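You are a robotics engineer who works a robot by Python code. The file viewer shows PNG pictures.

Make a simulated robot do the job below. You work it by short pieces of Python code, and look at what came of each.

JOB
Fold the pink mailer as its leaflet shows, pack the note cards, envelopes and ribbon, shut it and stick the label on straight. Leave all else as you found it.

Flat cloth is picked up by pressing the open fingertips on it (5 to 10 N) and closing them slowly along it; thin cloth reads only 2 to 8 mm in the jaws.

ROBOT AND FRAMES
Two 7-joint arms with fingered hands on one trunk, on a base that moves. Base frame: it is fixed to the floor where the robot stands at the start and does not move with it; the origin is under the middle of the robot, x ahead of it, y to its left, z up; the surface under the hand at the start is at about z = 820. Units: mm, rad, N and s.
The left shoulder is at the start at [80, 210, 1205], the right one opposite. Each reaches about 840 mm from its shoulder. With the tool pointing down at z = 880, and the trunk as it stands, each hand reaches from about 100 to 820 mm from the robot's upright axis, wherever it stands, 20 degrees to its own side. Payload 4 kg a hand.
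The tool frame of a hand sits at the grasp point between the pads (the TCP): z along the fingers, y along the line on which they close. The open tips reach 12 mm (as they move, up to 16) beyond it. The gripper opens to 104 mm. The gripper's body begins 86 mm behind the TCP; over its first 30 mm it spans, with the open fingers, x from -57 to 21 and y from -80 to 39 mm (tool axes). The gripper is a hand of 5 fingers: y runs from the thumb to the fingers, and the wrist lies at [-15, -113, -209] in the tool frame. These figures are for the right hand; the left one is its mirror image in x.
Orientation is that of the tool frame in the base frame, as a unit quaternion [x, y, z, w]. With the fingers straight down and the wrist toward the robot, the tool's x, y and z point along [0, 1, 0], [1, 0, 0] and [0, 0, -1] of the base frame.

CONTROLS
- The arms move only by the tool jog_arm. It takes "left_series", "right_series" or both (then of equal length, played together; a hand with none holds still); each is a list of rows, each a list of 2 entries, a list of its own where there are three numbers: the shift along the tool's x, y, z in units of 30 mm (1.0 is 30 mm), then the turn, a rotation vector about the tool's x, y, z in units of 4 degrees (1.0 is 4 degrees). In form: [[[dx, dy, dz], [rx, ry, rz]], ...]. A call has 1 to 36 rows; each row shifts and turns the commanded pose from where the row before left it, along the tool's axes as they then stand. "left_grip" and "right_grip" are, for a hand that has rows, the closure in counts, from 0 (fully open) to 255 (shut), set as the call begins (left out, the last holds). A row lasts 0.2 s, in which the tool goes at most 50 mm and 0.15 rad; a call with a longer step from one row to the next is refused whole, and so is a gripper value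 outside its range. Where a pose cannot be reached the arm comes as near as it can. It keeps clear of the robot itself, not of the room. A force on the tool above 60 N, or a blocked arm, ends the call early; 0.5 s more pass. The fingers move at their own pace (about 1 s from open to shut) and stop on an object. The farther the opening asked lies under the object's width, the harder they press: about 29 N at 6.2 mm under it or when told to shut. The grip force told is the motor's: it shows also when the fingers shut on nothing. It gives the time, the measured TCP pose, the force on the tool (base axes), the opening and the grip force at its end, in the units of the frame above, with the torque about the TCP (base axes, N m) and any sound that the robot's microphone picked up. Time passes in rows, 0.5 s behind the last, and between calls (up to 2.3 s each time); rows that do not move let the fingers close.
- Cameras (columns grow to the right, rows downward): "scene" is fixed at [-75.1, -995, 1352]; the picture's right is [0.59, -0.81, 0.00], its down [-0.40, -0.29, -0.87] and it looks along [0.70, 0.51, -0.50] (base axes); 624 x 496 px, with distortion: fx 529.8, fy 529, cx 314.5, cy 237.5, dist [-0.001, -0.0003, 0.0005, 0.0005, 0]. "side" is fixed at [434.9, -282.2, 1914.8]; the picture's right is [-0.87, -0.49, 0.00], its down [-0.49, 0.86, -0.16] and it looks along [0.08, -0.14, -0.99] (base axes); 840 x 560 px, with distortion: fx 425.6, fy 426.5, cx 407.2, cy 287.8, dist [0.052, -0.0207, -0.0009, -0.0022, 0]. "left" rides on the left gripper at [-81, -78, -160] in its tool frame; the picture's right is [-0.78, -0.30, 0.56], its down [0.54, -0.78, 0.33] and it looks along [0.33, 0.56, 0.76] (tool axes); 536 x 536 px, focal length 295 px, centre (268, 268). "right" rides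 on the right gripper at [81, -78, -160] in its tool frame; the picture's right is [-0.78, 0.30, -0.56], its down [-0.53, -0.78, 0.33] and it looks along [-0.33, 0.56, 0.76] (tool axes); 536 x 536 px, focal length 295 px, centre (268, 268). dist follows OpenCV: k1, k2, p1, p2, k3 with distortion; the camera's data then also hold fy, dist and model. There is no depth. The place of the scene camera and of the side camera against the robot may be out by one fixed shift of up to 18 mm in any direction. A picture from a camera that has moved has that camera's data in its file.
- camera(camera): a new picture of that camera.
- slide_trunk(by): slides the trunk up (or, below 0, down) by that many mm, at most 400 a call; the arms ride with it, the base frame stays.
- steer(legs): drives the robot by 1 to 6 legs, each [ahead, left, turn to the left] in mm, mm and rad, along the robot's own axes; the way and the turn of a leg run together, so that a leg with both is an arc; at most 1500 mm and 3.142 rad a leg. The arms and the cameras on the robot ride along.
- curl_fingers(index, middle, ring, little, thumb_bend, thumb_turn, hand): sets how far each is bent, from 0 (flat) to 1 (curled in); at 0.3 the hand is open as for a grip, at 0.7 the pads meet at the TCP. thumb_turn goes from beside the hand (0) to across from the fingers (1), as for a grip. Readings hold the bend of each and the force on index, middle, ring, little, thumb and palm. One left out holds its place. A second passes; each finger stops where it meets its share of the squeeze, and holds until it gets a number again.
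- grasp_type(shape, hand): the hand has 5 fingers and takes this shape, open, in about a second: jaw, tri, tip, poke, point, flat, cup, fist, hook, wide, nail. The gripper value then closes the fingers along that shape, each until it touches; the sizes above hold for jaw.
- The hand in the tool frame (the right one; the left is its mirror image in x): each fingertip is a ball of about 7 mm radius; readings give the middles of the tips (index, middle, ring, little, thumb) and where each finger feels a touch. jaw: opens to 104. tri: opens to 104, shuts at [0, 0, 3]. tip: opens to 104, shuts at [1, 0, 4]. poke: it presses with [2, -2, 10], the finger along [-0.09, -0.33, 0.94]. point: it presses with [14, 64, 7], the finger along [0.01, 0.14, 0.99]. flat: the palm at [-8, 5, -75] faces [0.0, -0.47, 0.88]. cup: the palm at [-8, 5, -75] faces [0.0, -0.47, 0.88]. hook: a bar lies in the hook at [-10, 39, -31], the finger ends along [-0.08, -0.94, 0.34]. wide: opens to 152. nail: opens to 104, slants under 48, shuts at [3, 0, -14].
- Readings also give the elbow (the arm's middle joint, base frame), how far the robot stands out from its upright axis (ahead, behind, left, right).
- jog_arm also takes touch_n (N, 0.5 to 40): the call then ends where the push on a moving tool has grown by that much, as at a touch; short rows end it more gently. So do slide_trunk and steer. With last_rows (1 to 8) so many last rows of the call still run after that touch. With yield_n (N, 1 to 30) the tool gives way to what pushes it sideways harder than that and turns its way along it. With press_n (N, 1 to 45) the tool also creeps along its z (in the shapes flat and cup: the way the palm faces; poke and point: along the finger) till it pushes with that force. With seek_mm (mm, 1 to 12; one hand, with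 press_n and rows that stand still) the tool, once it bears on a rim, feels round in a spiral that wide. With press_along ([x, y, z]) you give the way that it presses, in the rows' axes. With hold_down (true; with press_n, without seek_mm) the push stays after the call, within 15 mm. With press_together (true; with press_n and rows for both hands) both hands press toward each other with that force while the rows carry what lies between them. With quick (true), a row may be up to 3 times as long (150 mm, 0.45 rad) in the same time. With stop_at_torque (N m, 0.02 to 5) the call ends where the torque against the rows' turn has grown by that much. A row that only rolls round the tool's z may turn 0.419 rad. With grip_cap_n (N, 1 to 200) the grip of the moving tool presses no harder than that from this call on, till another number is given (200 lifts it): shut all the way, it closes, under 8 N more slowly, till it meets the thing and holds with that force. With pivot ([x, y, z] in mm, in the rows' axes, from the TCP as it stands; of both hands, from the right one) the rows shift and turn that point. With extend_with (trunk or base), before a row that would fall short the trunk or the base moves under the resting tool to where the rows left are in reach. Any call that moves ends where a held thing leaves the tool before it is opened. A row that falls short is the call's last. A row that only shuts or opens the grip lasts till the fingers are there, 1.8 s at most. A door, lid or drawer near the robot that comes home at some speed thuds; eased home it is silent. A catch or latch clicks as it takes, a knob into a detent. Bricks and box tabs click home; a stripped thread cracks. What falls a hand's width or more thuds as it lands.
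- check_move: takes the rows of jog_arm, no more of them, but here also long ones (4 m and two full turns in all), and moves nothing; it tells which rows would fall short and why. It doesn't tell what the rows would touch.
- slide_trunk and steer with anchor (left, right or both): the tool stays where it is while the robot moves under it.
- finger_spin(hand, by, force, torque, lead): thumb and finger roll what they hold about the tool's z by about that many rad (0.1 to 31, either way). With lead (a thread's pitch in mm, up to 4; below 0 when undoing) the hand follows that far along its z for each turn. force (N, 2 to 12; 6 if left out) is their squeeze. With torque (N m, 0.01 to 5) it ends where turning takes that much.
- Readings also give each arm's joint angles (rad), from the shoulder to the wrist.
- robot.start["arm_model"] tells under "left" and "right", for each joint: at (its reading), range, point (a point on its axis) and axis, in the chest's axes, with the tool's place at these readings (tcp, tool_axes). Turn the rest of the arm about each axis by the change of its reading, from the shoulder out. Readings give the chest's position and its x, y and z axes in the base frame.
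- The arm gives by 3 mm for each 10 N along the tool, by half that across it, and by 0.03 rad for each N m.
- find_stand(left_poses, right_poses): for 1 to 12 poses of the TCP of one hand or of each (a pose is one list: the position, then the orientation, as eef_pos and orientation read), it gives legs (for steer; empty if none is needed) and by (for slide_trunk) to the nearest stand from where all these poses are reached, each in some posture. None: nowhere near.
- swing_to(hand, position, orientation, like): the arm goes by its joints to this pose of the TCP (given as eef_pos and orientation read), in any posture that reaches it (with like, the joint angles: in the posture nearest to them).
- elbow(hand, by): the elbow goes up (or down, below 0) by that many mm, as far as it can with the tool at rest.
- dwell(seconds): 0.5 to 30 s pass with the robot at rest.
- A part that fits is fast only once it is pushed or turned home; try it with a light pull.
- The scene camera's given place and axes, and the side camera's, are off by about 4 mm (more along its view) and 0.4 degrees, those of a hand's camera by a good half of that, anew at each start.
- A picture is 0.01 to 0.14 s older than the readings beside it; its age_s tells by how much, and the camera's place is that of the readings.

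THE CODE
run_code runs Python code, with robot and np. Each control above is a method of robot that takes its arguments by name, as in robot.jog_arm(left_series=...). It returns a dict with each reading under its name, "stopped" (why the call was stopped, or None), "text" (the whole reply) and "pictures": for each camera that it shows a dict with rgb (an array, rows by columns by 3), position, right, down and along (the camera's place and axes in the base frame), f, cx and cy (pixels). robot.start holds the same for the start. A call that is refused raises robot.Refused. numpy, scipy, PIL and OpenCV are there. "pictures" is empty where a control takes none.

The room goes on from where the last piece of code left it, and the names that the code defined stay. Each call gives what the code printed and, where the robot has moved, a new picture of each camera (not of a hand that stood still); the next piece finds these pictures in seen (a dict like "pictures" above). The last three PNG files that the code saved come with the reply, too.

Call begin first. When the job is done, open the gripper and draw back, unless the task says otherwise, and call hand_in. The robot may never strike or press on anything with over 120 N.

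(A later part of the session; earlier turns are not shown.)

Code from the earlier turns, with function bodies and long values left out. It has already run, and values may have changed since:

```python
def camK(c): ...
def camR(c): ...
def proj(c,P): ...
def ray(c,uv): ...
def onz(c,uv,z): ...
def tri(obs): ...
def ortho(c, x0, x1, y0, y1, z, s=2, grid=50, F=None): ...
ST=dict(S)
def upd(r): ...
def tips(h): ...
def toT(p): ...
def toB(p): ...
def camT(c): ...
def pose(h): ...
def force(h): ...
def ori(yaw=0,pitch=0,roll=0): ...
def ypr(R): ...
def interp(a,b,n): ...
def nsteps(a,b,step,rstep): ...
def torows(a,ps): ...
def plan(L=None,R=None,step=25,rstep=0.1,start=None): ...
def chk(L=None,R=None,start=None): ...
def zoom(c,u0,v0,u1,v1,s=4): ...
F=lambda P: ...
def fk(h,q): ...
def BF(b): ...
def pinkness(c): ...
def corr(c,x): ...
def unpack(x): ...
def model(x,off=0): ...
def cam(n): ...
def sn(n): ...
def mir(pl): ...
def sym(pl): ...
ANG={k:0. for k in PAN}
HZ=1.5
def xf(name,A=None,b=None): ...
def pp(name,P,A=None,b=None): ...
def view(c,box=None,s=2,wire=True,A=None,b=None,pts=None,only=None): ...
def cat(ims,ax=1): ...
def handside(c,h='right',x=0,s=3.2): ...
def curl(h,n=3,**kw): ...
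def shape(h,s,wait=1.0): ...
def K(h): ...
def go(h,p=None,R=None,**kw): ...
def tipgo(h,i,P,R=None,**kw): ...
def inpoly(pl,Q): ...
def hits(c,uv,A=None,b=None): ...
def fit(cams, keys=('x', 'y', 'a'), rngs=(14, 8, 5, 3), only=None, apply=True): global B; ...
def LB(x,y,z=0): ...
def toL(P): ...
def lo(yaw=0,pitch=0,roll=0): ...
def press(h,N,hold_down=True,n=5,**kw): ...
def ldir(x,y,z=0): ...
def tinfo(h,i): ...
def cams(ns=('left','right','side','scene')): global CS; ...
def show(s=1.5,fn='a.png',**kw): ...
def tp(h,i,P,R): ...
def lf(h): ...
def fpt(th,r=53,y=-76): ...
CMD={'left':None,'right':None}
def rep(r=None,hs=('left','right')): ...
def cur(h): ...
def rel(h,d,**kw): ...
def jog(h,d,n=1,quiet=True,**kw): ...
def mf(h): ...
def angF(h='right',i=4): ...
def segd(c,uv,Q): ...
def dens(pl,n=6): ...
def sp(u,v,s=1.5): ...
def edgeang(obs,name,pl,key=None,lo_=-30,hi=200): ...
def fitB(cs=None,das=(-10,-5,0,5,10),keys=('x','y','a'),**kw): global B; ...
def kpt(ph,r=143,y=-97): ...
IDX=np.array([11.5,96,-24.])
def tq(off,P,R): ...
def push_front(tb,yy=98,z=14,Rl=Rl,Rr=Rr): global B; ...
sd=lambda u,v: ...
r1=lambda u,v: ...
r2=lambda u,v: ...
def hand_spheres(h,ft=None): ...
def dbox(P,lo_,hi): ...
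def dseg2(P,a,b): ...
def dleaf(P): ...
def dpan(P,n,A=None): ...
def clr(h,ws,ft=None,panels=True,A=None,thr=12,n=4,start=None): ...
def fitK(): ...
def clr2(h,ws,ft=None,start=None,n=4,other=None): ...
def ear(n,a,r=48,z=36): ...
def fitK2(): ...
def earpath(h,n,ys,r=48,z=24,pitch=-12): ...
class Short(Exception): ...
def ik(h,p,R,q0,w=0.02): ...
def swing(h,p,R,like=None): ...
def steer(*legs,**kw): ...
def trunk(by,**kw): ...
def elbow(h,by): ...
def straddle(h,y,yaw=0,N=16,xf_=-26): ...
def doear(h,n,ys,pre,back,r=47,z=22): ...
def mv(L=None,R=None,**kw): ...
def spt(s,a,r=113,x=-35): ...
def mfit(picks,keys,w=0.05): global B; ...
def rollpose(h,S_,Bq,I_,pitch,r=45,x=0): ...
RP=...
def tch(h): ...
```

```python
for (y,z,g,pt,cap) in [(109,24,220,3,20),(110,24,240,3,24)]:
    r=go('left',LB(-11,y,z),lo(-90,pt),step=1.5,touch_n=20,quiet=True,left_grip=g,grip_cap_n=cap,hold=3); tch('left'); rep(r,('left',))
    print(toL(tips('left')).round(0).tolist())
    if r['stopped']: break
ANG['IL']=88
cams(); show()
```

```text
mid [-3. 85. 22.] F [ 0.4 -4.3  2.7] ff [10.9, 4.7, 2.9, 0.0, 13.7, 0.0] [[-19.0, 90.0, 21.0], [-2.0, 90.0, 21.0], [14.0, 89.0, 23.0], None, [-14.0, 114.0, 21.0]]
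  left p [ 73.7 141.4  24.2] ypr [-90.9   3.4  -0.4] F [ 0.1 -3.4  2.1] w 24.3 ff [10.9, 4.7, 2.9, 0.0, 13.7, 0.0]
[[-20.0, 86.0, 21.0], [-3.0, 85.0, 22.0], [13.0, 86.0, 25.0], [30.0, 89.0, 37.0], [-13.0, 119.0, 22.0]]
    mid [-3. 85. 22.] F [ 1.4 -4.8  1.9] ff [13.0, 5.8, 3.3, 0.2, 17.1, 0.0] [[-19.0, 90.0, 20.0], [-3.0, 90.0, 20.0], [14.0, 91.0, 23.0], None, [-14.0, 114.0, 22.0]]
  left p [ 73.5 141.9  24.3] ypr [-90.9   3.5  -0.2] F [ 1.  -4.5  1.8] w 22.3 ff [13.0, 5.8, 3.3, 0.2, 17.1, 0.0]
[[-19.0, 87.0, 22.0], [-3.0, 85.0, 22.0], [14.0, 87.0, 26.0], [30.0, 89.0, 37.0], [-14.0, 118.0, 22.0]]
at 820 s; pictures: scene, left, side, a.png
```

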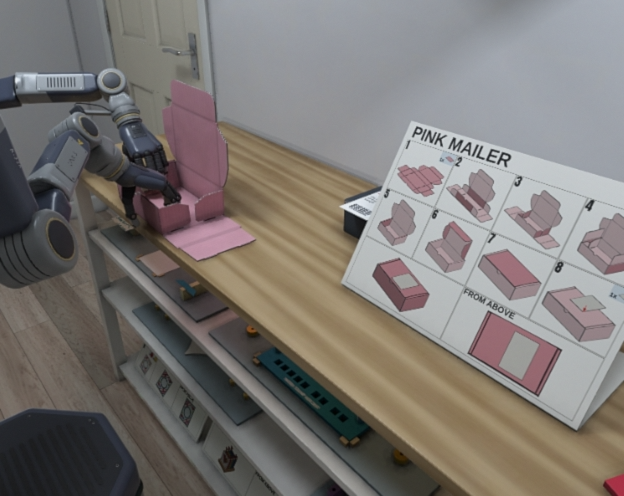

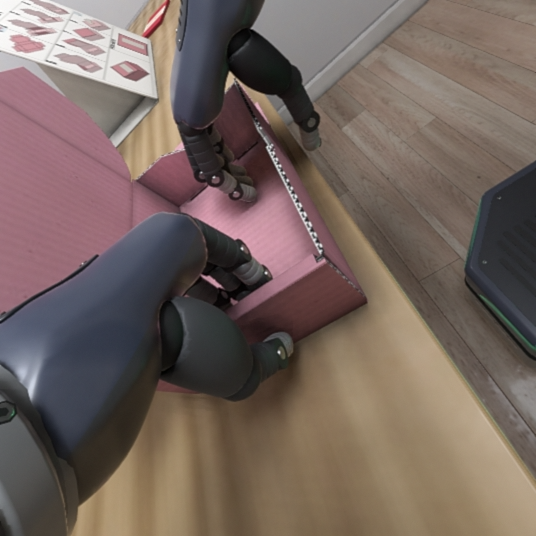

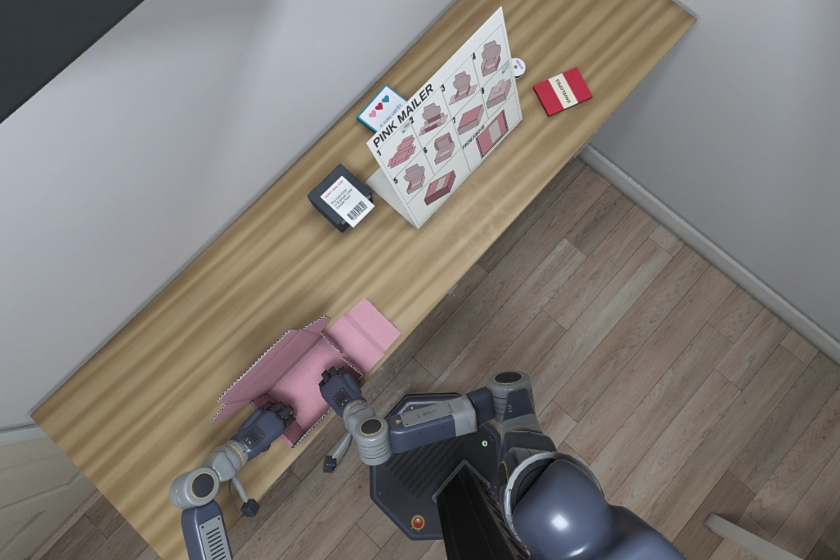

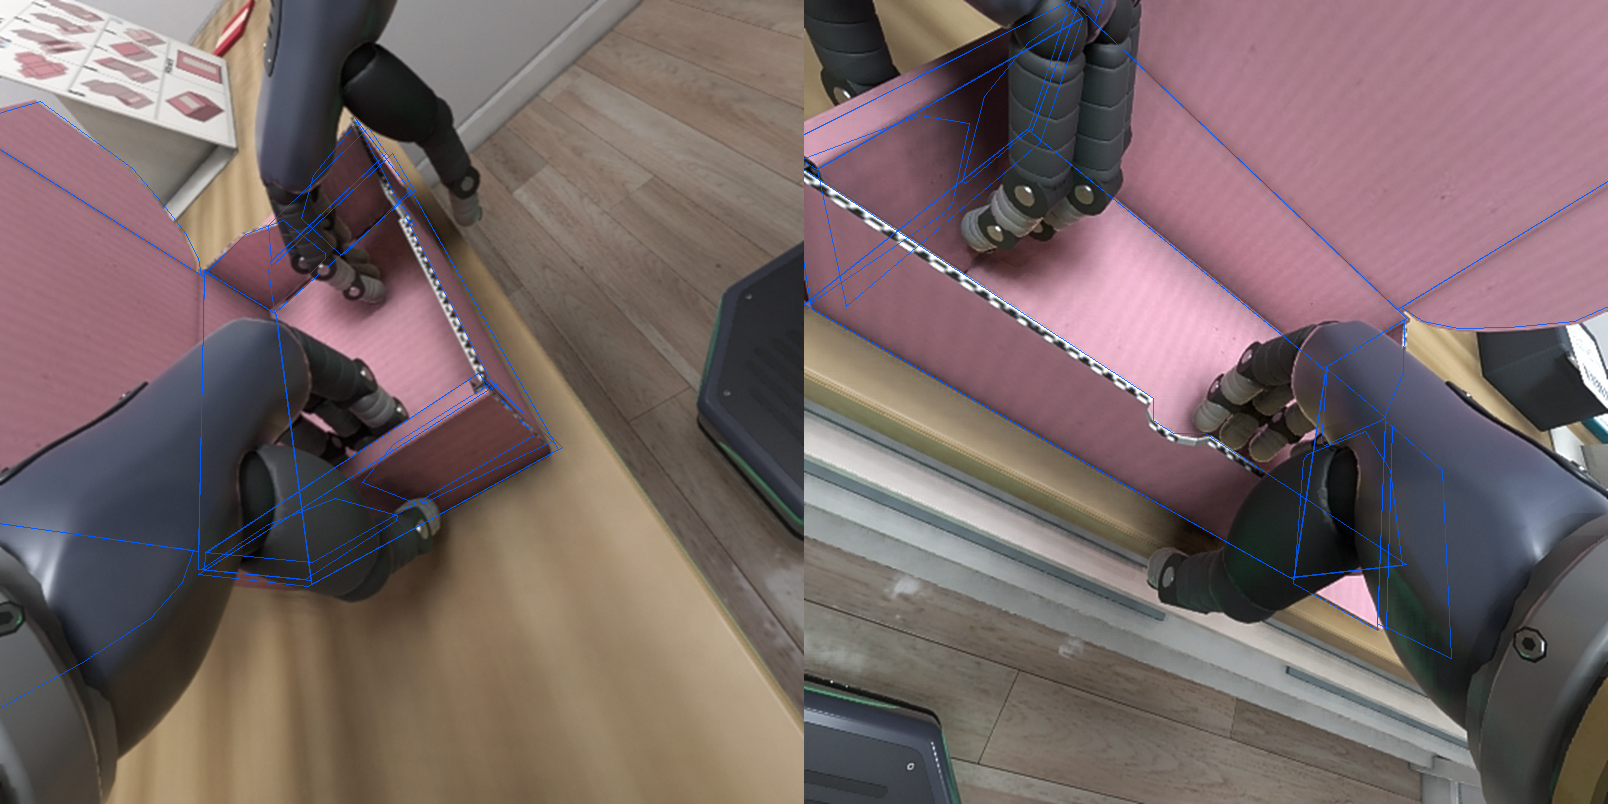

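```python
cat([view(CS['right'],(0,0,220,220),3.7,wire=False),view(CS['left'],(200,200,400,420),3.7,wire=False)]).save('a.png')
cat([view(CS['right'],(0,0,220,220),3.7,only=['SL','BL','IL','base']),view(CS['left'],(200,200,400,420),3.7,only=['SL','BL','IL','base'])]).save('b.png')
print(HZ)
```

```text
1.5
at 820 s; pictures: a.png, b.png
```

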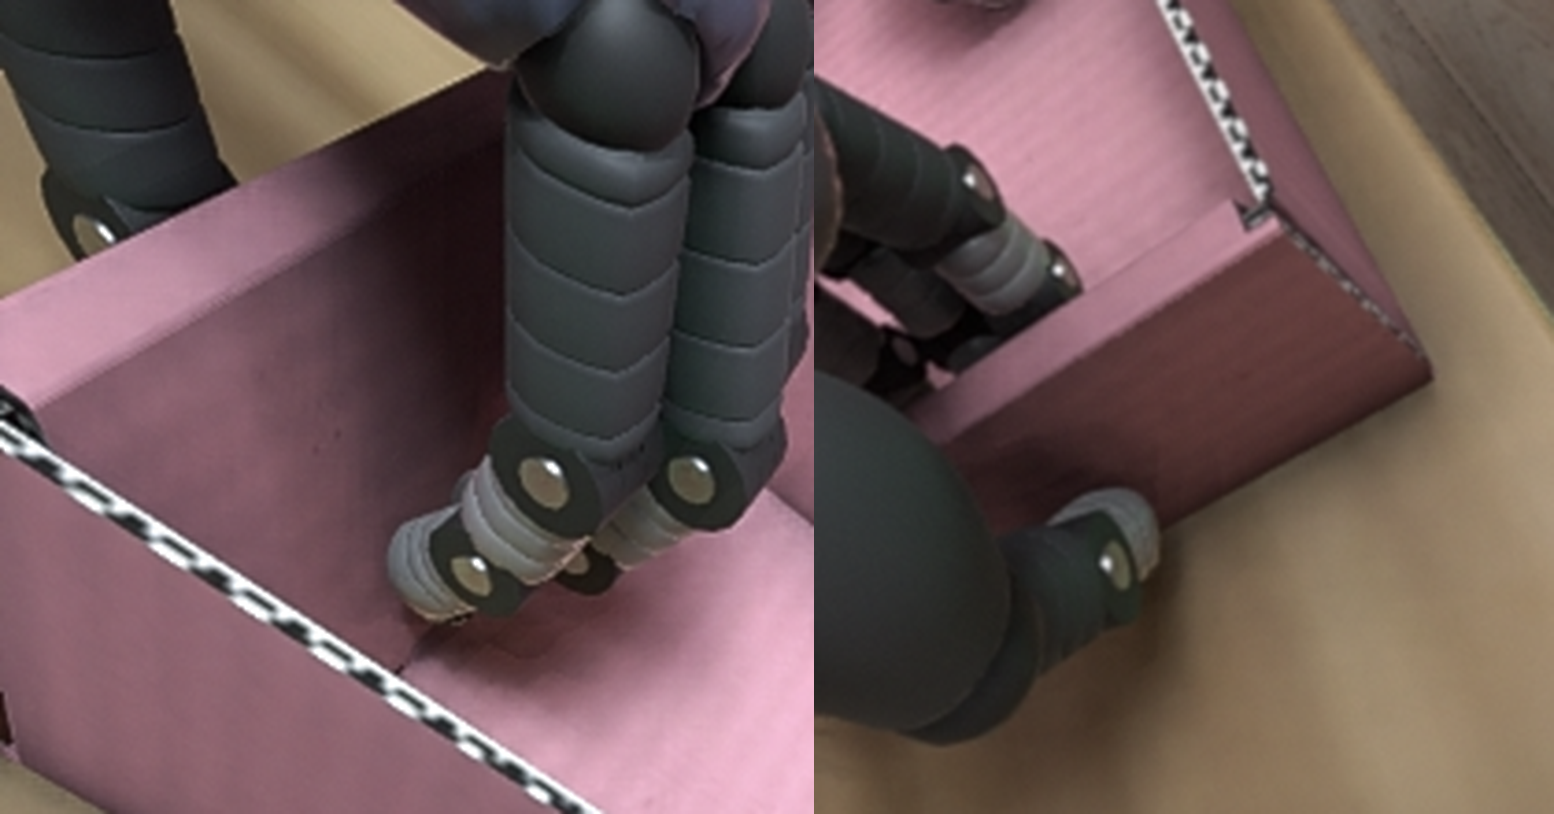

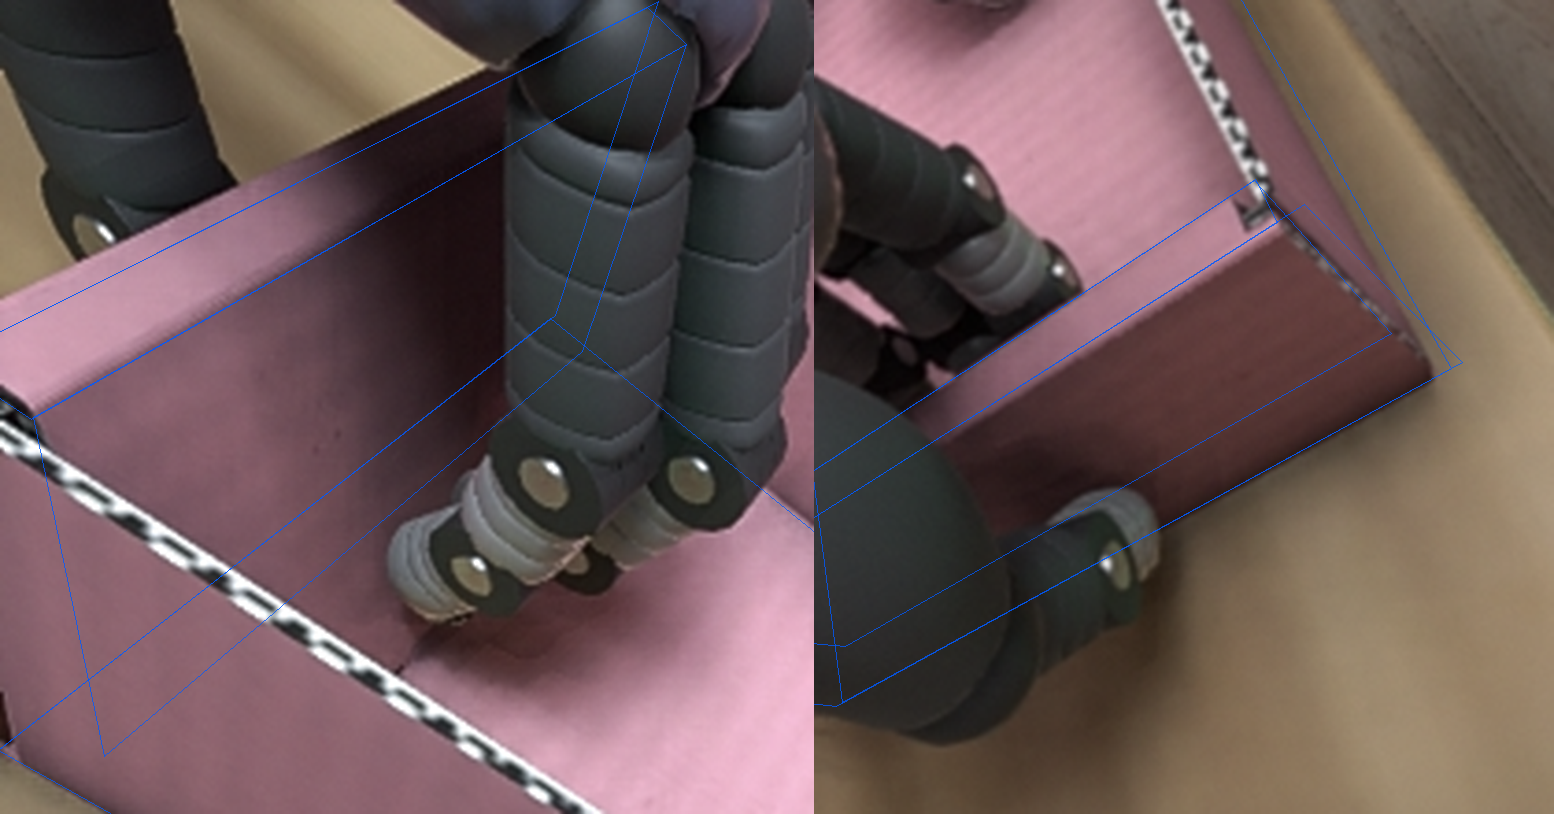

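```python
r=go('left',LB(-11,103,24),lo(-90,1),step=3,quiet=True,left_grip=178,grip_cap_n=8,hold=3); tch('left'); rep(r,('left',))
print(toL(tips('left')).round(0).tolist())
r=go('left',LB(-10,102,16),lo(-90,-2),step=2,touch_n=8,quiet=True,hold=2); tch('left'); rep(r,('left',))
print(toL(tips('left')).round(0).tolist())
cams(); show()
```

```text
mid [-2. 75. 18.] F [0.2 0.8 0.6] ff [0.3, 0.2, 0.4, 0.0, 1.9, 0.1] [None, None, [15.0, 83.0, 21.0], None, [-14.0, 114.0, 21.0]]
  left p [ 74.1 136.9  23.1] ypr [-90.6   1.1  -0.2] F [0.1 0.1 0.2] w 34.6 ff [0.3, 0.2, 0.4, 0.0, 1.9, 0.1]
[[-17.0, 76.0, 21.0], [-2.0, 75.0, 18.0], [15.0, 78.0, 23.0], [30.0, 80.0, 36.0], [-13.0, 119.0, 21.0]]
    mid [-3. 76. 10.] F [-0.8  0.   1.7] ff [0.4, 1.4, 0.3, 0.0, 1.6, 0.1] [[-20.0, 83.0, 8.0], [-5.0, 81.0, 5.0], None, None, [-13.0, 112.0, 12.0]]
  left p [ 73.3 135.4  14.8] ypr [-90.6  -1.8  -0.1] F [-0.6  0.4  1.9] w 29.9 ff [0.4, 1.4, 0.3, 0.0, 1.6, 0.1]
[[-20.0, 76.0, 10.0], [-3.0, 76.0, 10.0], [14.0, 77.0, 14.0], [28.0, 77.0, 26.0], [-14.0, 119.0, 13.0]]
at 823 s; pictures: scene, left, side, a.png
```

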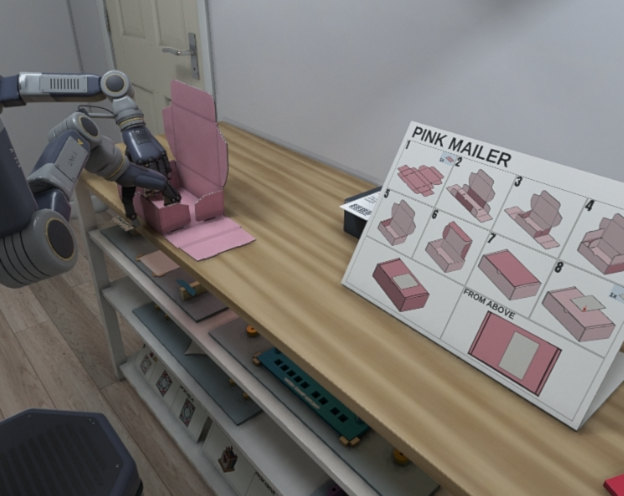

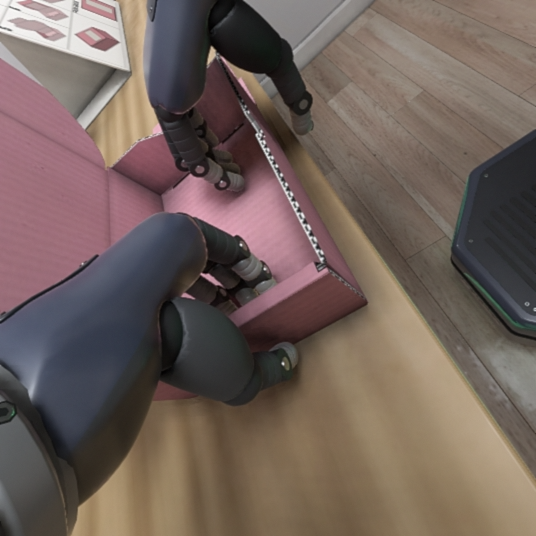

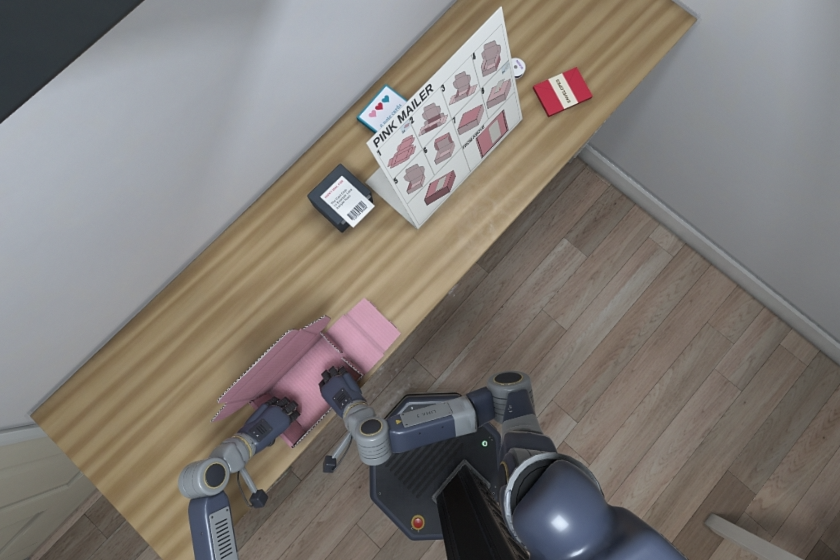

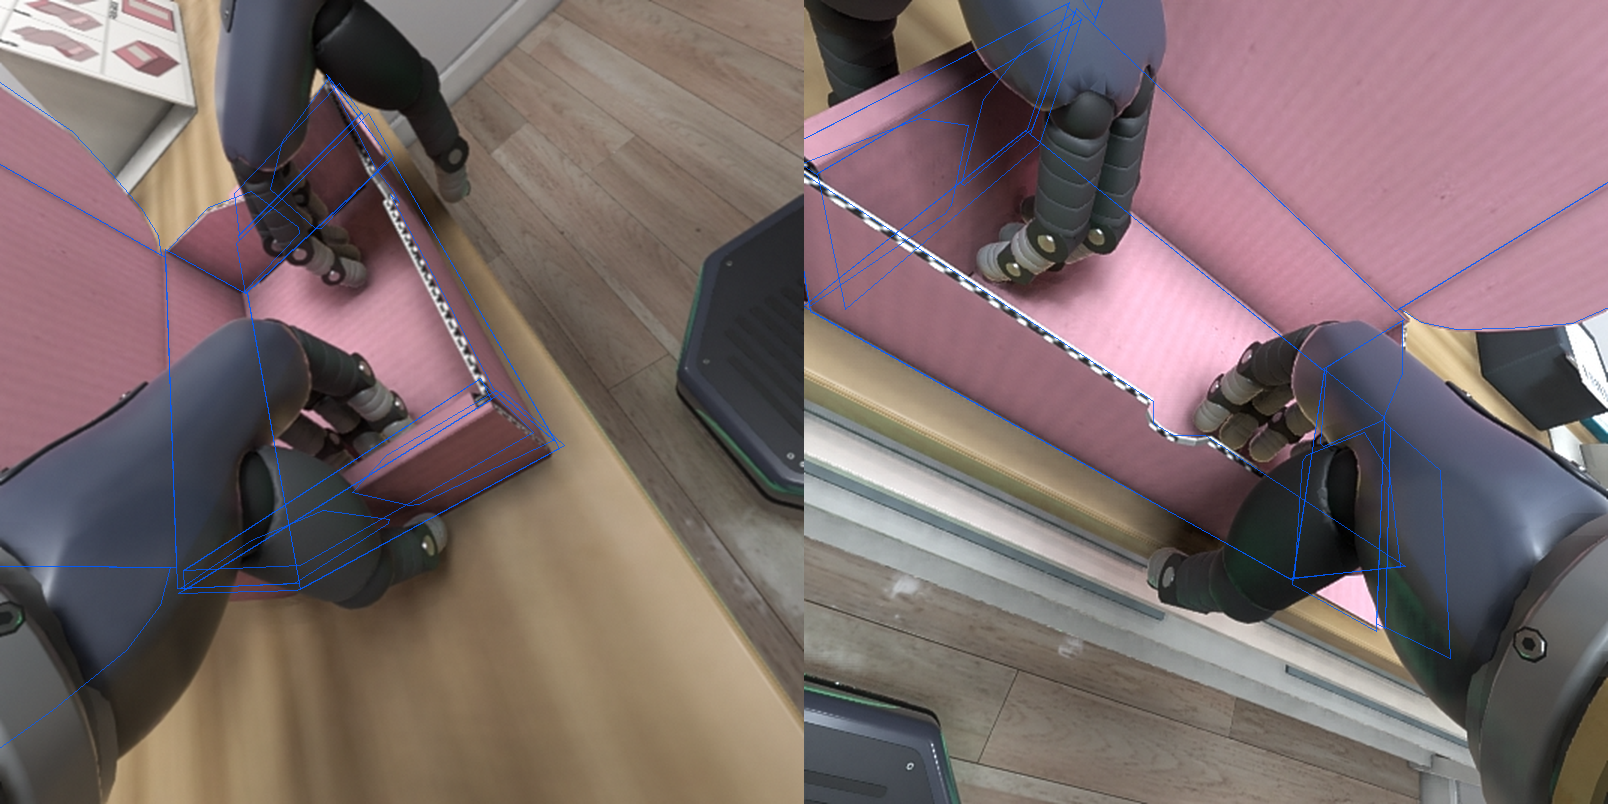

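```python
r=go('left',LB(-10,106,17),lo(-90,2),step=1,rstep=1,quiet=True,left_grip=215,grip_cap_n=30,hold=2); tch('left'); rep(r,('left',))
print(toL(tips('left')).round(0).tolist())
r=go('left',LB(-10,110,18),lo(-90,7),step=1,rstep=1,quiet=True,left_grip=255,grip_cap_n=40,hold=3); tch('left'); rep(r)
print(toL(tips('left')).round(0).tolist())
cams(); show()
```

```text
left p [ 78.1 141.6  17.8] ypr [-90.7   1.8  -0.5] F [-0.4  0.  -0.5] w 18.5 ff [0.0, 0.0, 0.1, 0.0, 0.0, 0.1]
  STOPPED: stopped in row 10 (left hand): the held thing left the tool; the commanded pose is now the
   ['heard: click, click']
    mid [ 2. 90. 14.] F [ 0.3  1.4 -0.6] ff [0.0, 0.0, 0.1, 0.0, 0.0, 0.1] [[-16.0, 89.0, 12.0], [-1.0, 86.0, 10.0], None, None, [-9.0, 118.0, 14.0]]
  left p [ 78.1 141.6  17.8] ypr [-90.7   1.8  -0.5] F [-0.4  0.  -0.5] w 18.5 ff [0.0, 0.0, 0.1, 0.0, 0.0, 0.1]
  STOPPED: stopped in row 10 (left hand): the held thing left the tool; the commanded pose is now the
   ['heard: click, click']
[[-15.0, 91.0, 14.0], [2.0, 90.0, 14.0], [18.0, 90.0, 18.0], [33.0, 90.0, 30.0], [-8.0, 125.0, 14.0]]
    mid [-1. 95. 14.] F [ 0.1 -4.1 -0.1] ff [13.0, 8.9, 2.8, 5.8, 27.0, 0.0] [[-17.0, 101.0, 14.0], [-1.0, 100.0, 14.0], [16.0, 100.0, 18.0], [33.0, 100.0, 30.0], [-10.0, 110.0, 13.0]]
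  left p [ 76.7 143.4  16.8] ypr [-91.4   7.1   0. ] F [-0.5 -3.1  0.4] w 4.7 ff [13.0, 8.9, 2.8, 5.8, 27.0, 0.0]
  right p [27.1 -6.3 13. ] ypr [-0.9  2.6  0. ] F [ 0.2 -0.5 17.3] w 55.5 ff [4.3, 12.7, 0.1, 0.0, 0.1, 0.0]
[[-16.0, 96.0, 13.0], [-1.0, 95.0, 14.0], [17.0, 95.0, 18.0], [32.0, 96.0, 30.0], [-11.0, 115.0, 14.0]]
at 828 s; pictures: scene, left, side, a.png
```

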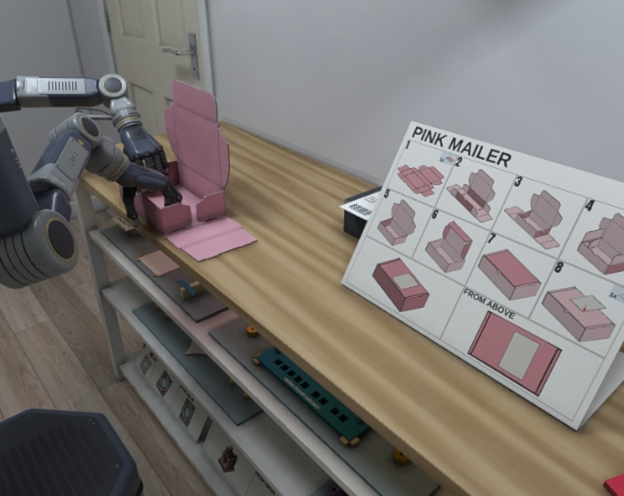

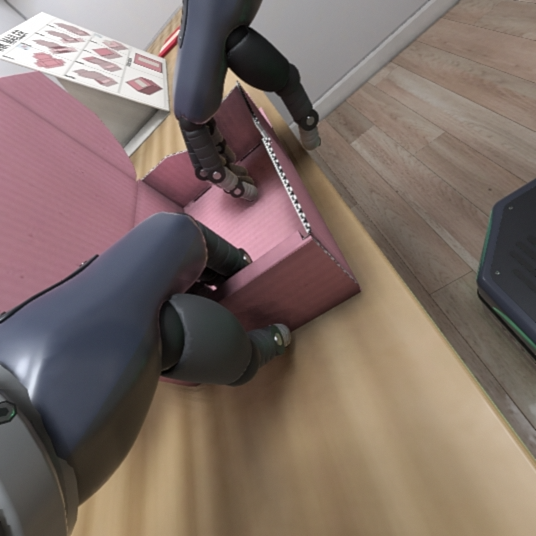

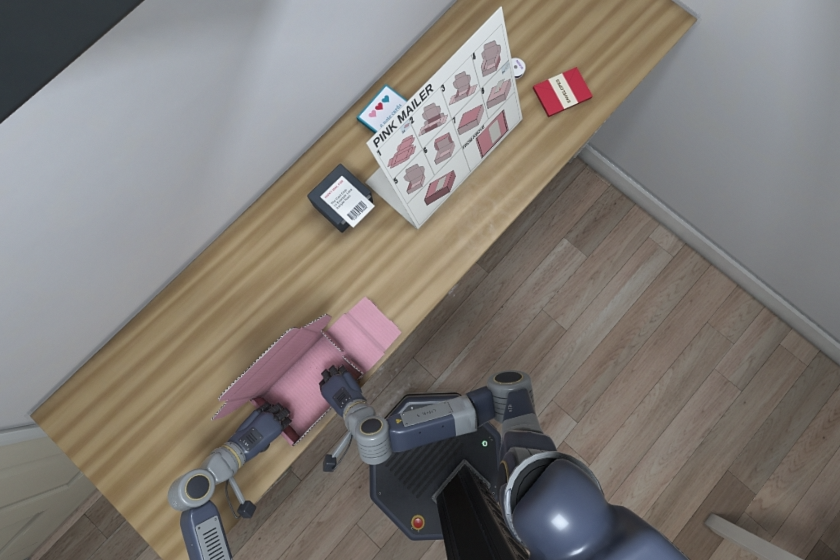

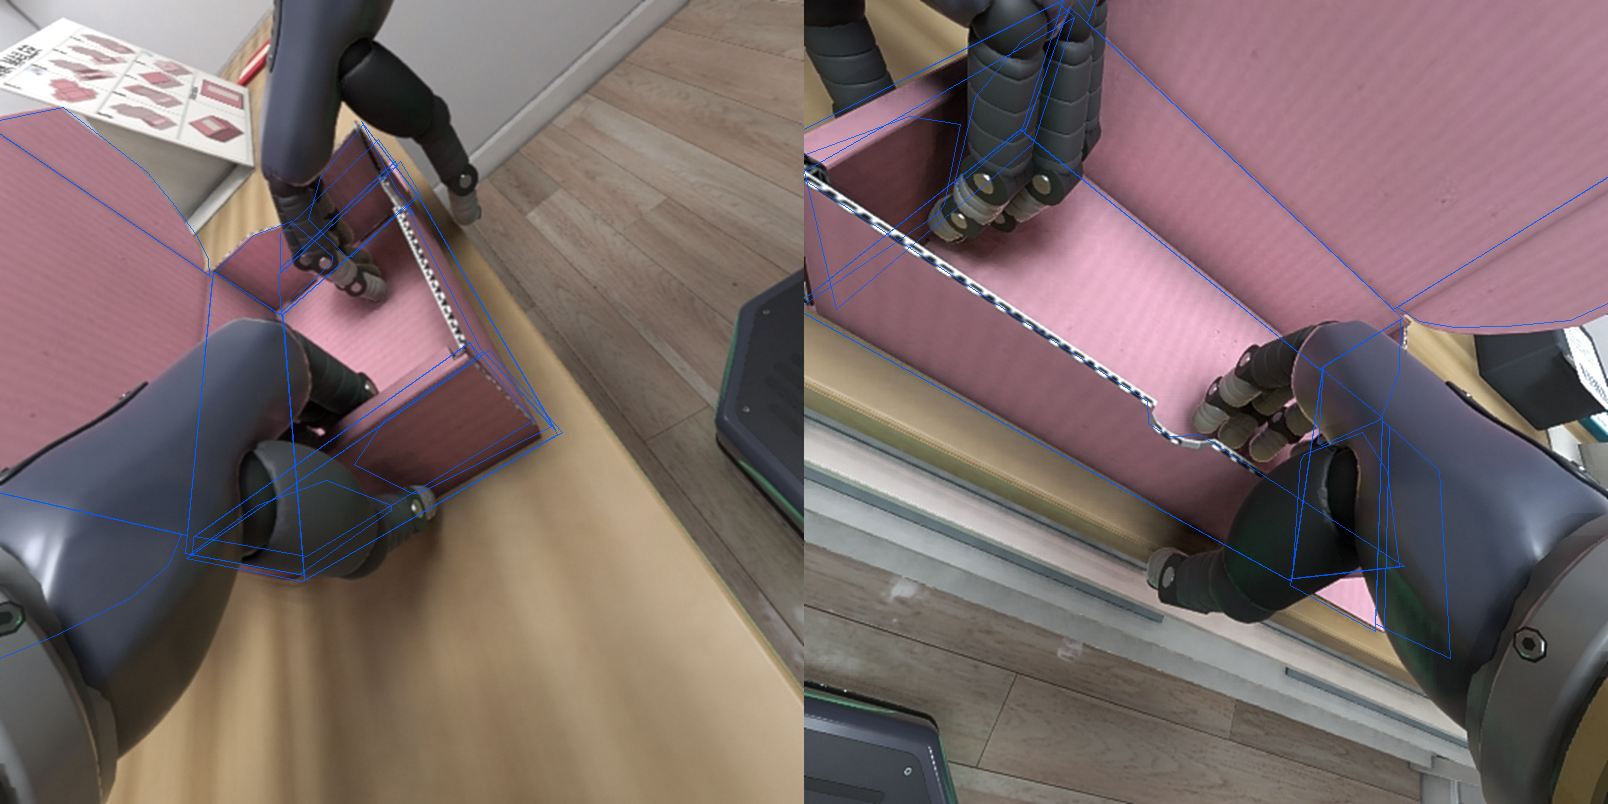

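```python
CMD['left']=None
r=go('left',LB(-10,105,19),lo(-90,4),step=2,quiet=True,left_grip=150,hold=3); tch('left')
r=go('left',LB(-10,105,100),lo(-90,4),step=10,touch_n=5,quiet=True); rep(r)
ANG['IL']=90
cams(); show()
import linecache
ks=[k for k in linecache.cache if not k.startswith('/')]
print(ks[-14:])
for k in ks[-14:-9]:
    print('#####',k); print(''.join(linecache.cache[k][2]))
```

```text
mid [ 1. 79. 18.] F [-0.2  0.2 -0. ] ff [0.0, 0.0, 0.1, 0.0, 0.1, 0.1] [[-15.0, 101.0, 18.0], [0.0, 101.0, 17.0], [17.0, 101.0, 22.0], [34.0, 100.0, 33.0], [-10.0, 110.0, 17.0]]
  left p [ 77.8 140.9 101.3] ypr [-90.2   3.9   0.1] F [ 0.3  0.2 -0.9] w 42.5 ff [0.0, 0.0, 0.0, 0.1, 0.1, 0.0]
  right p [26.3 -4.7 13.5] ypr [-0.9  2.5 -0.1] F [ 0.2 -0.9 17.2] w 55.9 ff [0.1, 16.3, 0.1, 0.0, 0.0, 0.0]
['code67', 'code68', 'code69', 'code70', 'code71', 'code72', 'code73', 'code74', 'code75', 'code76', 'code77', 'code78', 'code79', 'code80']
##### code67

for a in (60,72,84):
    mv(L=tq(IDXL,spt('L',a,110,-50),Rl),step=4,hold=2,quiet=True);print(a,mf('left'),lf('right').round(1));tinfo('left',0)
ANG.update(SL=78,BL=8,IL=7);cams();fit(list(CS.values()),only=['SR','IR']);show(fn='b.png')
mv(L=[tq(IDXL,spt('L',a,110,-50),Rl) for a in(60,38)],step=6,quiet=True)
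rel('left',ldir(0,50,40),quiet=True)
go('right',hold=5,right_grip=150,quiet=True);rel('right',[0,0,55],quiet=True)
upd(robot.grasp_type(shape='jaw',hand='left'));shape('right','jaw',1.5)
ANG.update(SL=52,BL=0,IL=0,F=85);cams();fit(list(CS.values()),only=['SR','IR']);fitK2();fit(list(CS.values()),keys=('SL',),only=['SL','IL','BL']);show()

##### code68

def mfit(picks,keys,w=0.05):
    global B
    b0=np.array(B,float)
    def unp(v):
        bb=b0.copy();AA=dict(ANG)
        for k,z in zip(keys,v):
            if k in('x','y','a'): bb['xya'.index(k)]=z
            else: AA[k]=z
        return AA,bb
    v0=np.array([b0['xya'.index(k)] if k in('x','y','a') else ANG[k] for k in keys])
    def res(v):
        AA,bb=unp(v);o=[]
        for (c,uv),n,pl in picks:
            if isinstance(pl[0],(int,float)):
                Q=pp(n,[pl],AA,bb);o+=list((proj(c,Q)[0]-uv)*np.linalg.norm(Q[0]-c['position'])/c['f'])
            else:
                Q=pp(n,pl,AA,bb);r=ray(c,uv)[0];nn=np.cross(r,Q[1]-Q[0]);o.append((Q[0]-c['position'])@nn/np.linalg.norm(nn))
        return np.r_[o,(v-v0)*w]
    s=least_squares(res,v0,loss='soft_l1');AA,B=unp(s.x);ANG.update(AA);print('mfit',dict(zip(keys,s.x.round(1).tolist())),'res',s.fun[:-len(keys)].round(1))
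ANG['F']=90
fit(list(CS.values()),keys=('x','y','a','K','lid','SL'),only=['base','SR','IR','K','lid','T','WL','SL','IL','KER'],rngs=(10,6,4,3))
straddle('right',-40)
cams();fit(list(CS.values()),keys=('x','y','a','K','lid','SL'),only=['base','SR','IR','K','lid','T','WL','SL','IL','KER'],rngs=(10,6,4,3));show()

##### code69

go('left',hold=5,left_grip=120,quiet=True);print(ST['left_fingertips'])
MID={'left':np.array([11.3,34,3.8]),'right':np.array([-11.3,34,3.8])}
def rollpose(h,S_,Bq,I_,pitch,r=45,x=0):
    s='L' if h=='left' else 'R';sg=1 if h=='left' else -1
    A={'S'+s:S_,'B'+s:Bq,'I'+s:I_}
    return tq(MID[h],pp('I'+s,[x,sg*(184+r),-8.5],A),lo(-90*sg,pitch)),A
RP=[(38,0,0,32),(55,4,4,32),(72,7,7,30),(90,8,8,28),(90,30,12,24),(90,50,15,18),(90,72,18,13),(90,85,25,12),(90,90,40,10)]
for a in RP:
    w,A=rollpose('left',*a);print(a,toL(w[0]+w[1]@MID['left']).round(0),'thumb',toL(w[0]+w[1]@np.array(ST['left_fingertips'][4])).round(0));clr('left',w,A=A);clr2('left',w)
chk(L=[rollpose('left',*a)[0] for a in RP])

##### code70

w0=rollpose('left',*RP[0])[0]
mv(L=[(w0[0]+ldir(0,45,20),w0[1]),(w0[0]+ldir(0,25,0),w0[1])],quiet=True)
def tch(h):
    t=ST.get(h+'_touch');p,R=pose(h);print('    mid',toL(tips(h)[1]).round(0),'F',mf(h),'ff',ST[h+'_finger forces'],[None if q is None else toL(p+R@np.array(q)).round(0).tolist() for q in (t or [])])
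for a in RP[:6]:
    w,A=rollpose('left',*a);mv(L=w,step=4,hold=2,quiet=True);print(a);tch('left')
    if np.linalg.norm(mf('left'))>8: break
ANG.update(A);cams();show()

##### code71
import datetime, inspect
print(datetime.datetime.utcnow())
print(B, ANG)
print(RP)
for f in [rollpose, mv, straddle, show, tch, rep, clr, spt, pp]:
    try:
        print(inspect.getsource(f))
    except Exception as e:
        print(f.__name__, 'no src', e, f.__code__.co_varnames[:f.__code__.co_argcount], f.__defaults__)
at 833 s; pictures: scene, left, side, a.png
```

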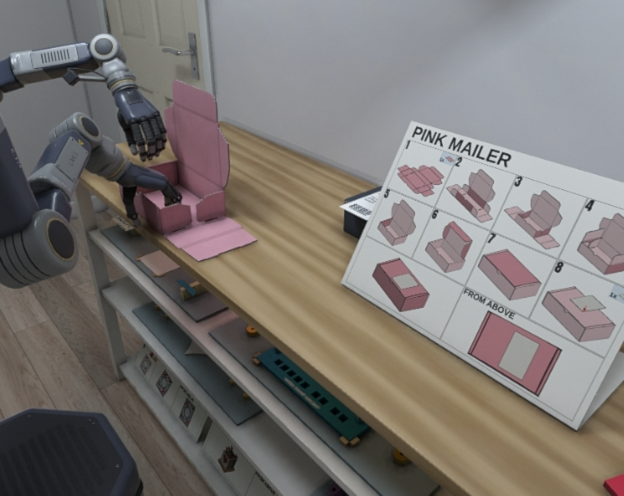

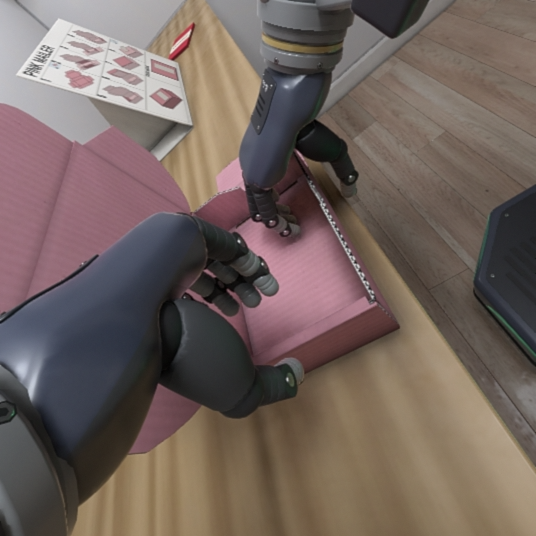

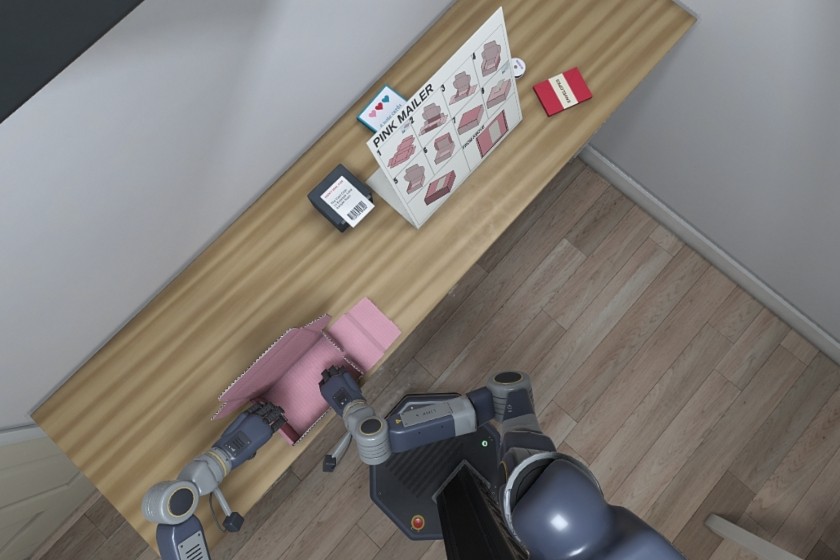

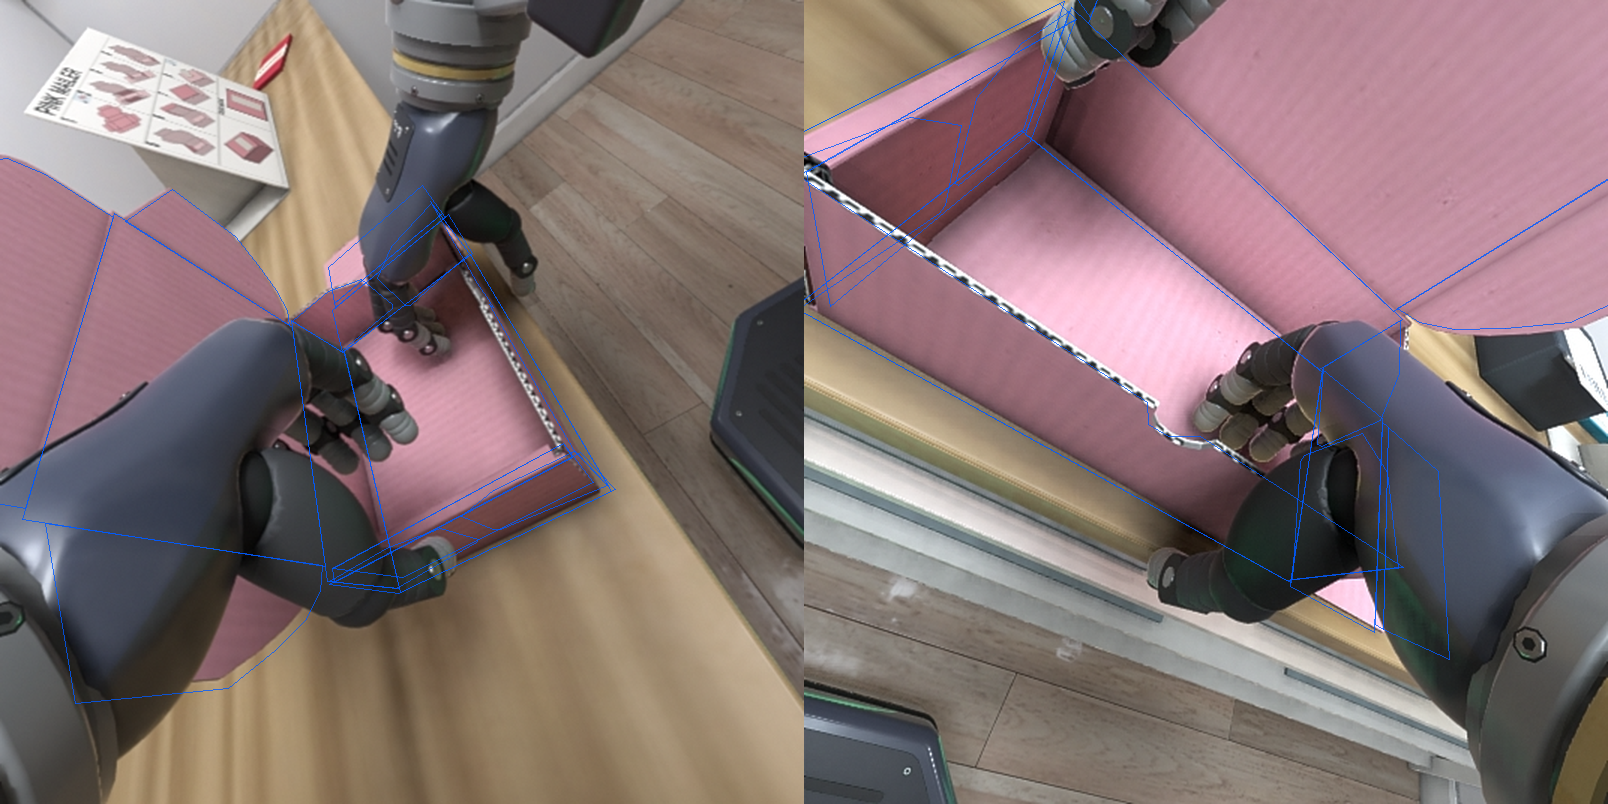

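```python
go('left',LB(-30,140,125),lo(-80,4),quiet=True)
CMD['right']=None
go('right',pose('right')[0]+[0,0,8],step=3,quiet=True)
rel('right',[0,0,100],step=10,quiet=True); rep()
fit(cams(),only=['SR','IR','base','K','lid','T'])
Rr=lo(90,4)
rodft=None
W=[(LB(-75,-150,135),lo(25,2)),(LB(-70,-270,125),lo(60,3)),tq(IDX,LB(-45,-285,70),Rr)]
clr('right',W,start=pose('right'),thr=40); chk(R=W)
print(ST['right_joint angles'],ST['left_joint angles'])
```

```text
left p [ 58.  175.8 125.9] ypr [-80.2   3.9  -0.1] F [-0.4  0.3  0.1] w 42.5 ff [0.0, 0.0, 0.0, 0.0, 0.0, 0.0]
  right p [ 27.4  -4.8 113.4] ypr [-0.9  1.1 -0.1] F [-0.2  0.6 -0.2] w 55.5 ff [0.0, 0.0, 0.1, 0.1, 0.1, 0.0]
fit {'x': 87.4, 'y': 30.8, 'a': -0.9} med 0.6 {'IR': 129, 'lid': 6, 'T': 118, 'SR': 34, 'base': 37, 'K': 1}
  clr right {'table': (26.7, 'th', 2)}
every row is in reach
right fingertips at the last pose, as now bent (base frame): [[473.0, -436.0, 858.0], [490.0, -441.0, 858.0], [505.0, -444.0, 861.0], [521.0, -447.0, 874.0], [461.0, -506.0, 854.0]]
[0.504, 0.443, -1.367, 2.028, -0.096, -1.709, 0.922] [1.016, 0.88, -1.337, 1.682, 1.438, -1.367, -0.895]
at 837 s; pictures: scene, right, left, side
```

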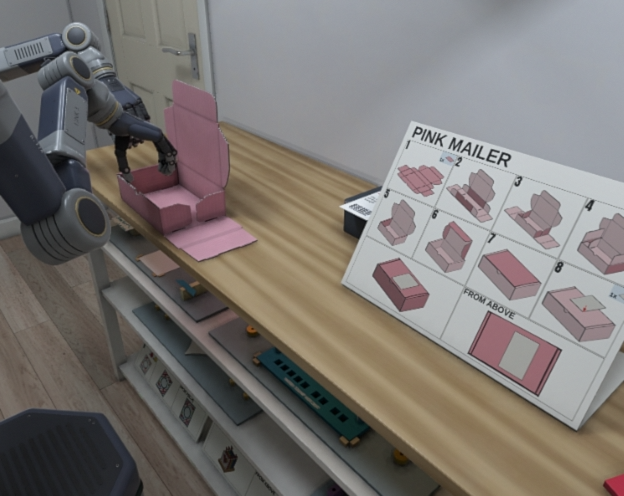

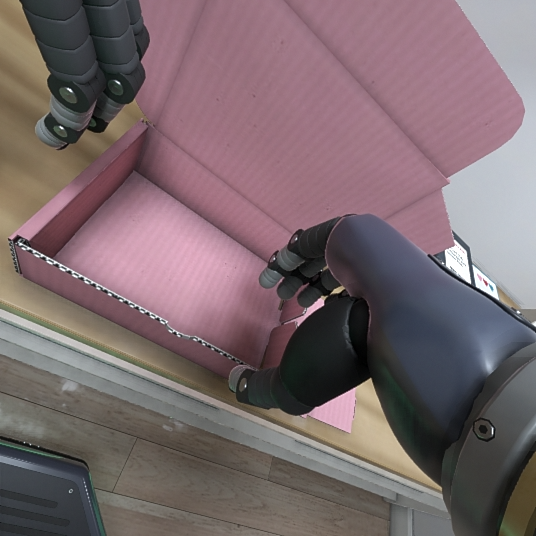

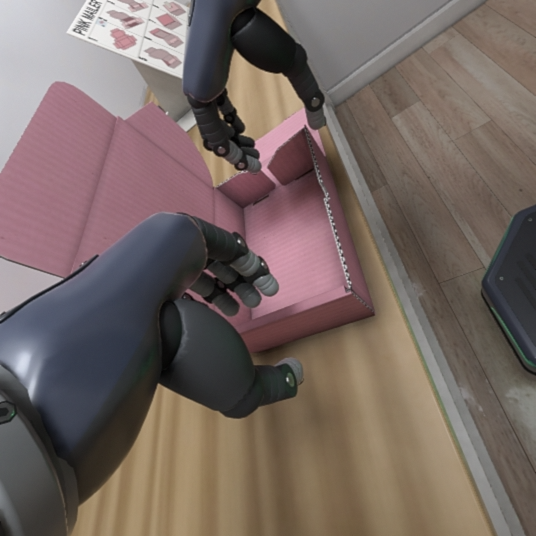

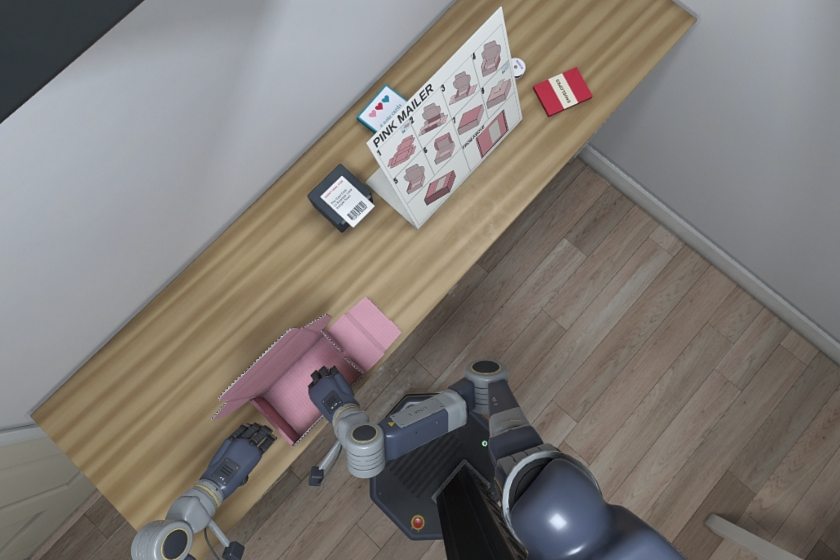

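```python
mv(R=W,quiet=True)
curl('right',3,index=0,middle=1,ring=1,little=1,thumb_bend=0,thumb_turn=0)
print(ST['right_fingertips'],toT(ST['right_elbow']),ST['right_joint angles'])
WL_=[(LB(-60,110,125),lo(-40,2)),(LB(-79,26,110),lo(0,0))]
clr('left',WL_,start=pose('left'),thr=30); r=chk(L=WL_)
assert 'every row' in r['text']
mv(L=WL_,quiet=True)
shape('left','tip');go('left',LB(-79,26,100),lo(0,0),left_grip=150,hold=4,quiet=True);print(ST['left_fingertips'],ST['left_joint angles'])
rep();fit(cams(),only=['SR','IR','base','K','lid','T']);show()
```

```text
[[12.0, 95.7, -24.5], [-8.8, -19.9, -40.3], [-22.7, -23.3, -42.3], [-33.1, -20.8, -33.7], [53.7, -77.6, -19.7]] [-231.95 -415.79  272.4 ] [1.227, 1.016, -1.37, 0.988, 1.696, -1.606, -1.845]
  clr left {}
every row is in reach
left fingertips at the last pose, as now bent (base frame): [[554.0, -81.0, 926.0], [559.0, -65.0, 926.0], [563.0, -49.0, 930.0], [569.0, -34.0, 942.0], [500.0, -61.0, 927.0]]
[[-0.7, 18.2, 3.2], [8.8, -3.3, -48.3], [24.8, -7.1, -56.4], [37.0, -8.0, -62.2], [-0.6, -21.5, 2.5]] [0.442, 0.414, -1.401, 2.004, -0.136, -1.707, 0.97]
  left p [  8.1  57.  100.9] ypr [-0.3  0.1  0.2] F [ 0.2 -0.4  0.4] w 32.9 ff [0.0, 0.1, 0.1, 0.1, 0.1, 0.1]
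  right p [  49.4 -345.9   38.5] ypr [89.   4.2  0.1] F [-0.3  0.7 -0.3] w 168.2 ff [0.0, 0.0, 0.1, 0.0, 0.0, 0.0]
fit {'x': 87.2, 'y': 30.9, 'a': -0.8} med 0.48 {'SR': 67, 'IR': 99, 'K': 13, 'T': 95, 'base': 13, 'lid': 6}
at 854 s; pictures: scene, right, left, side, a.png
```

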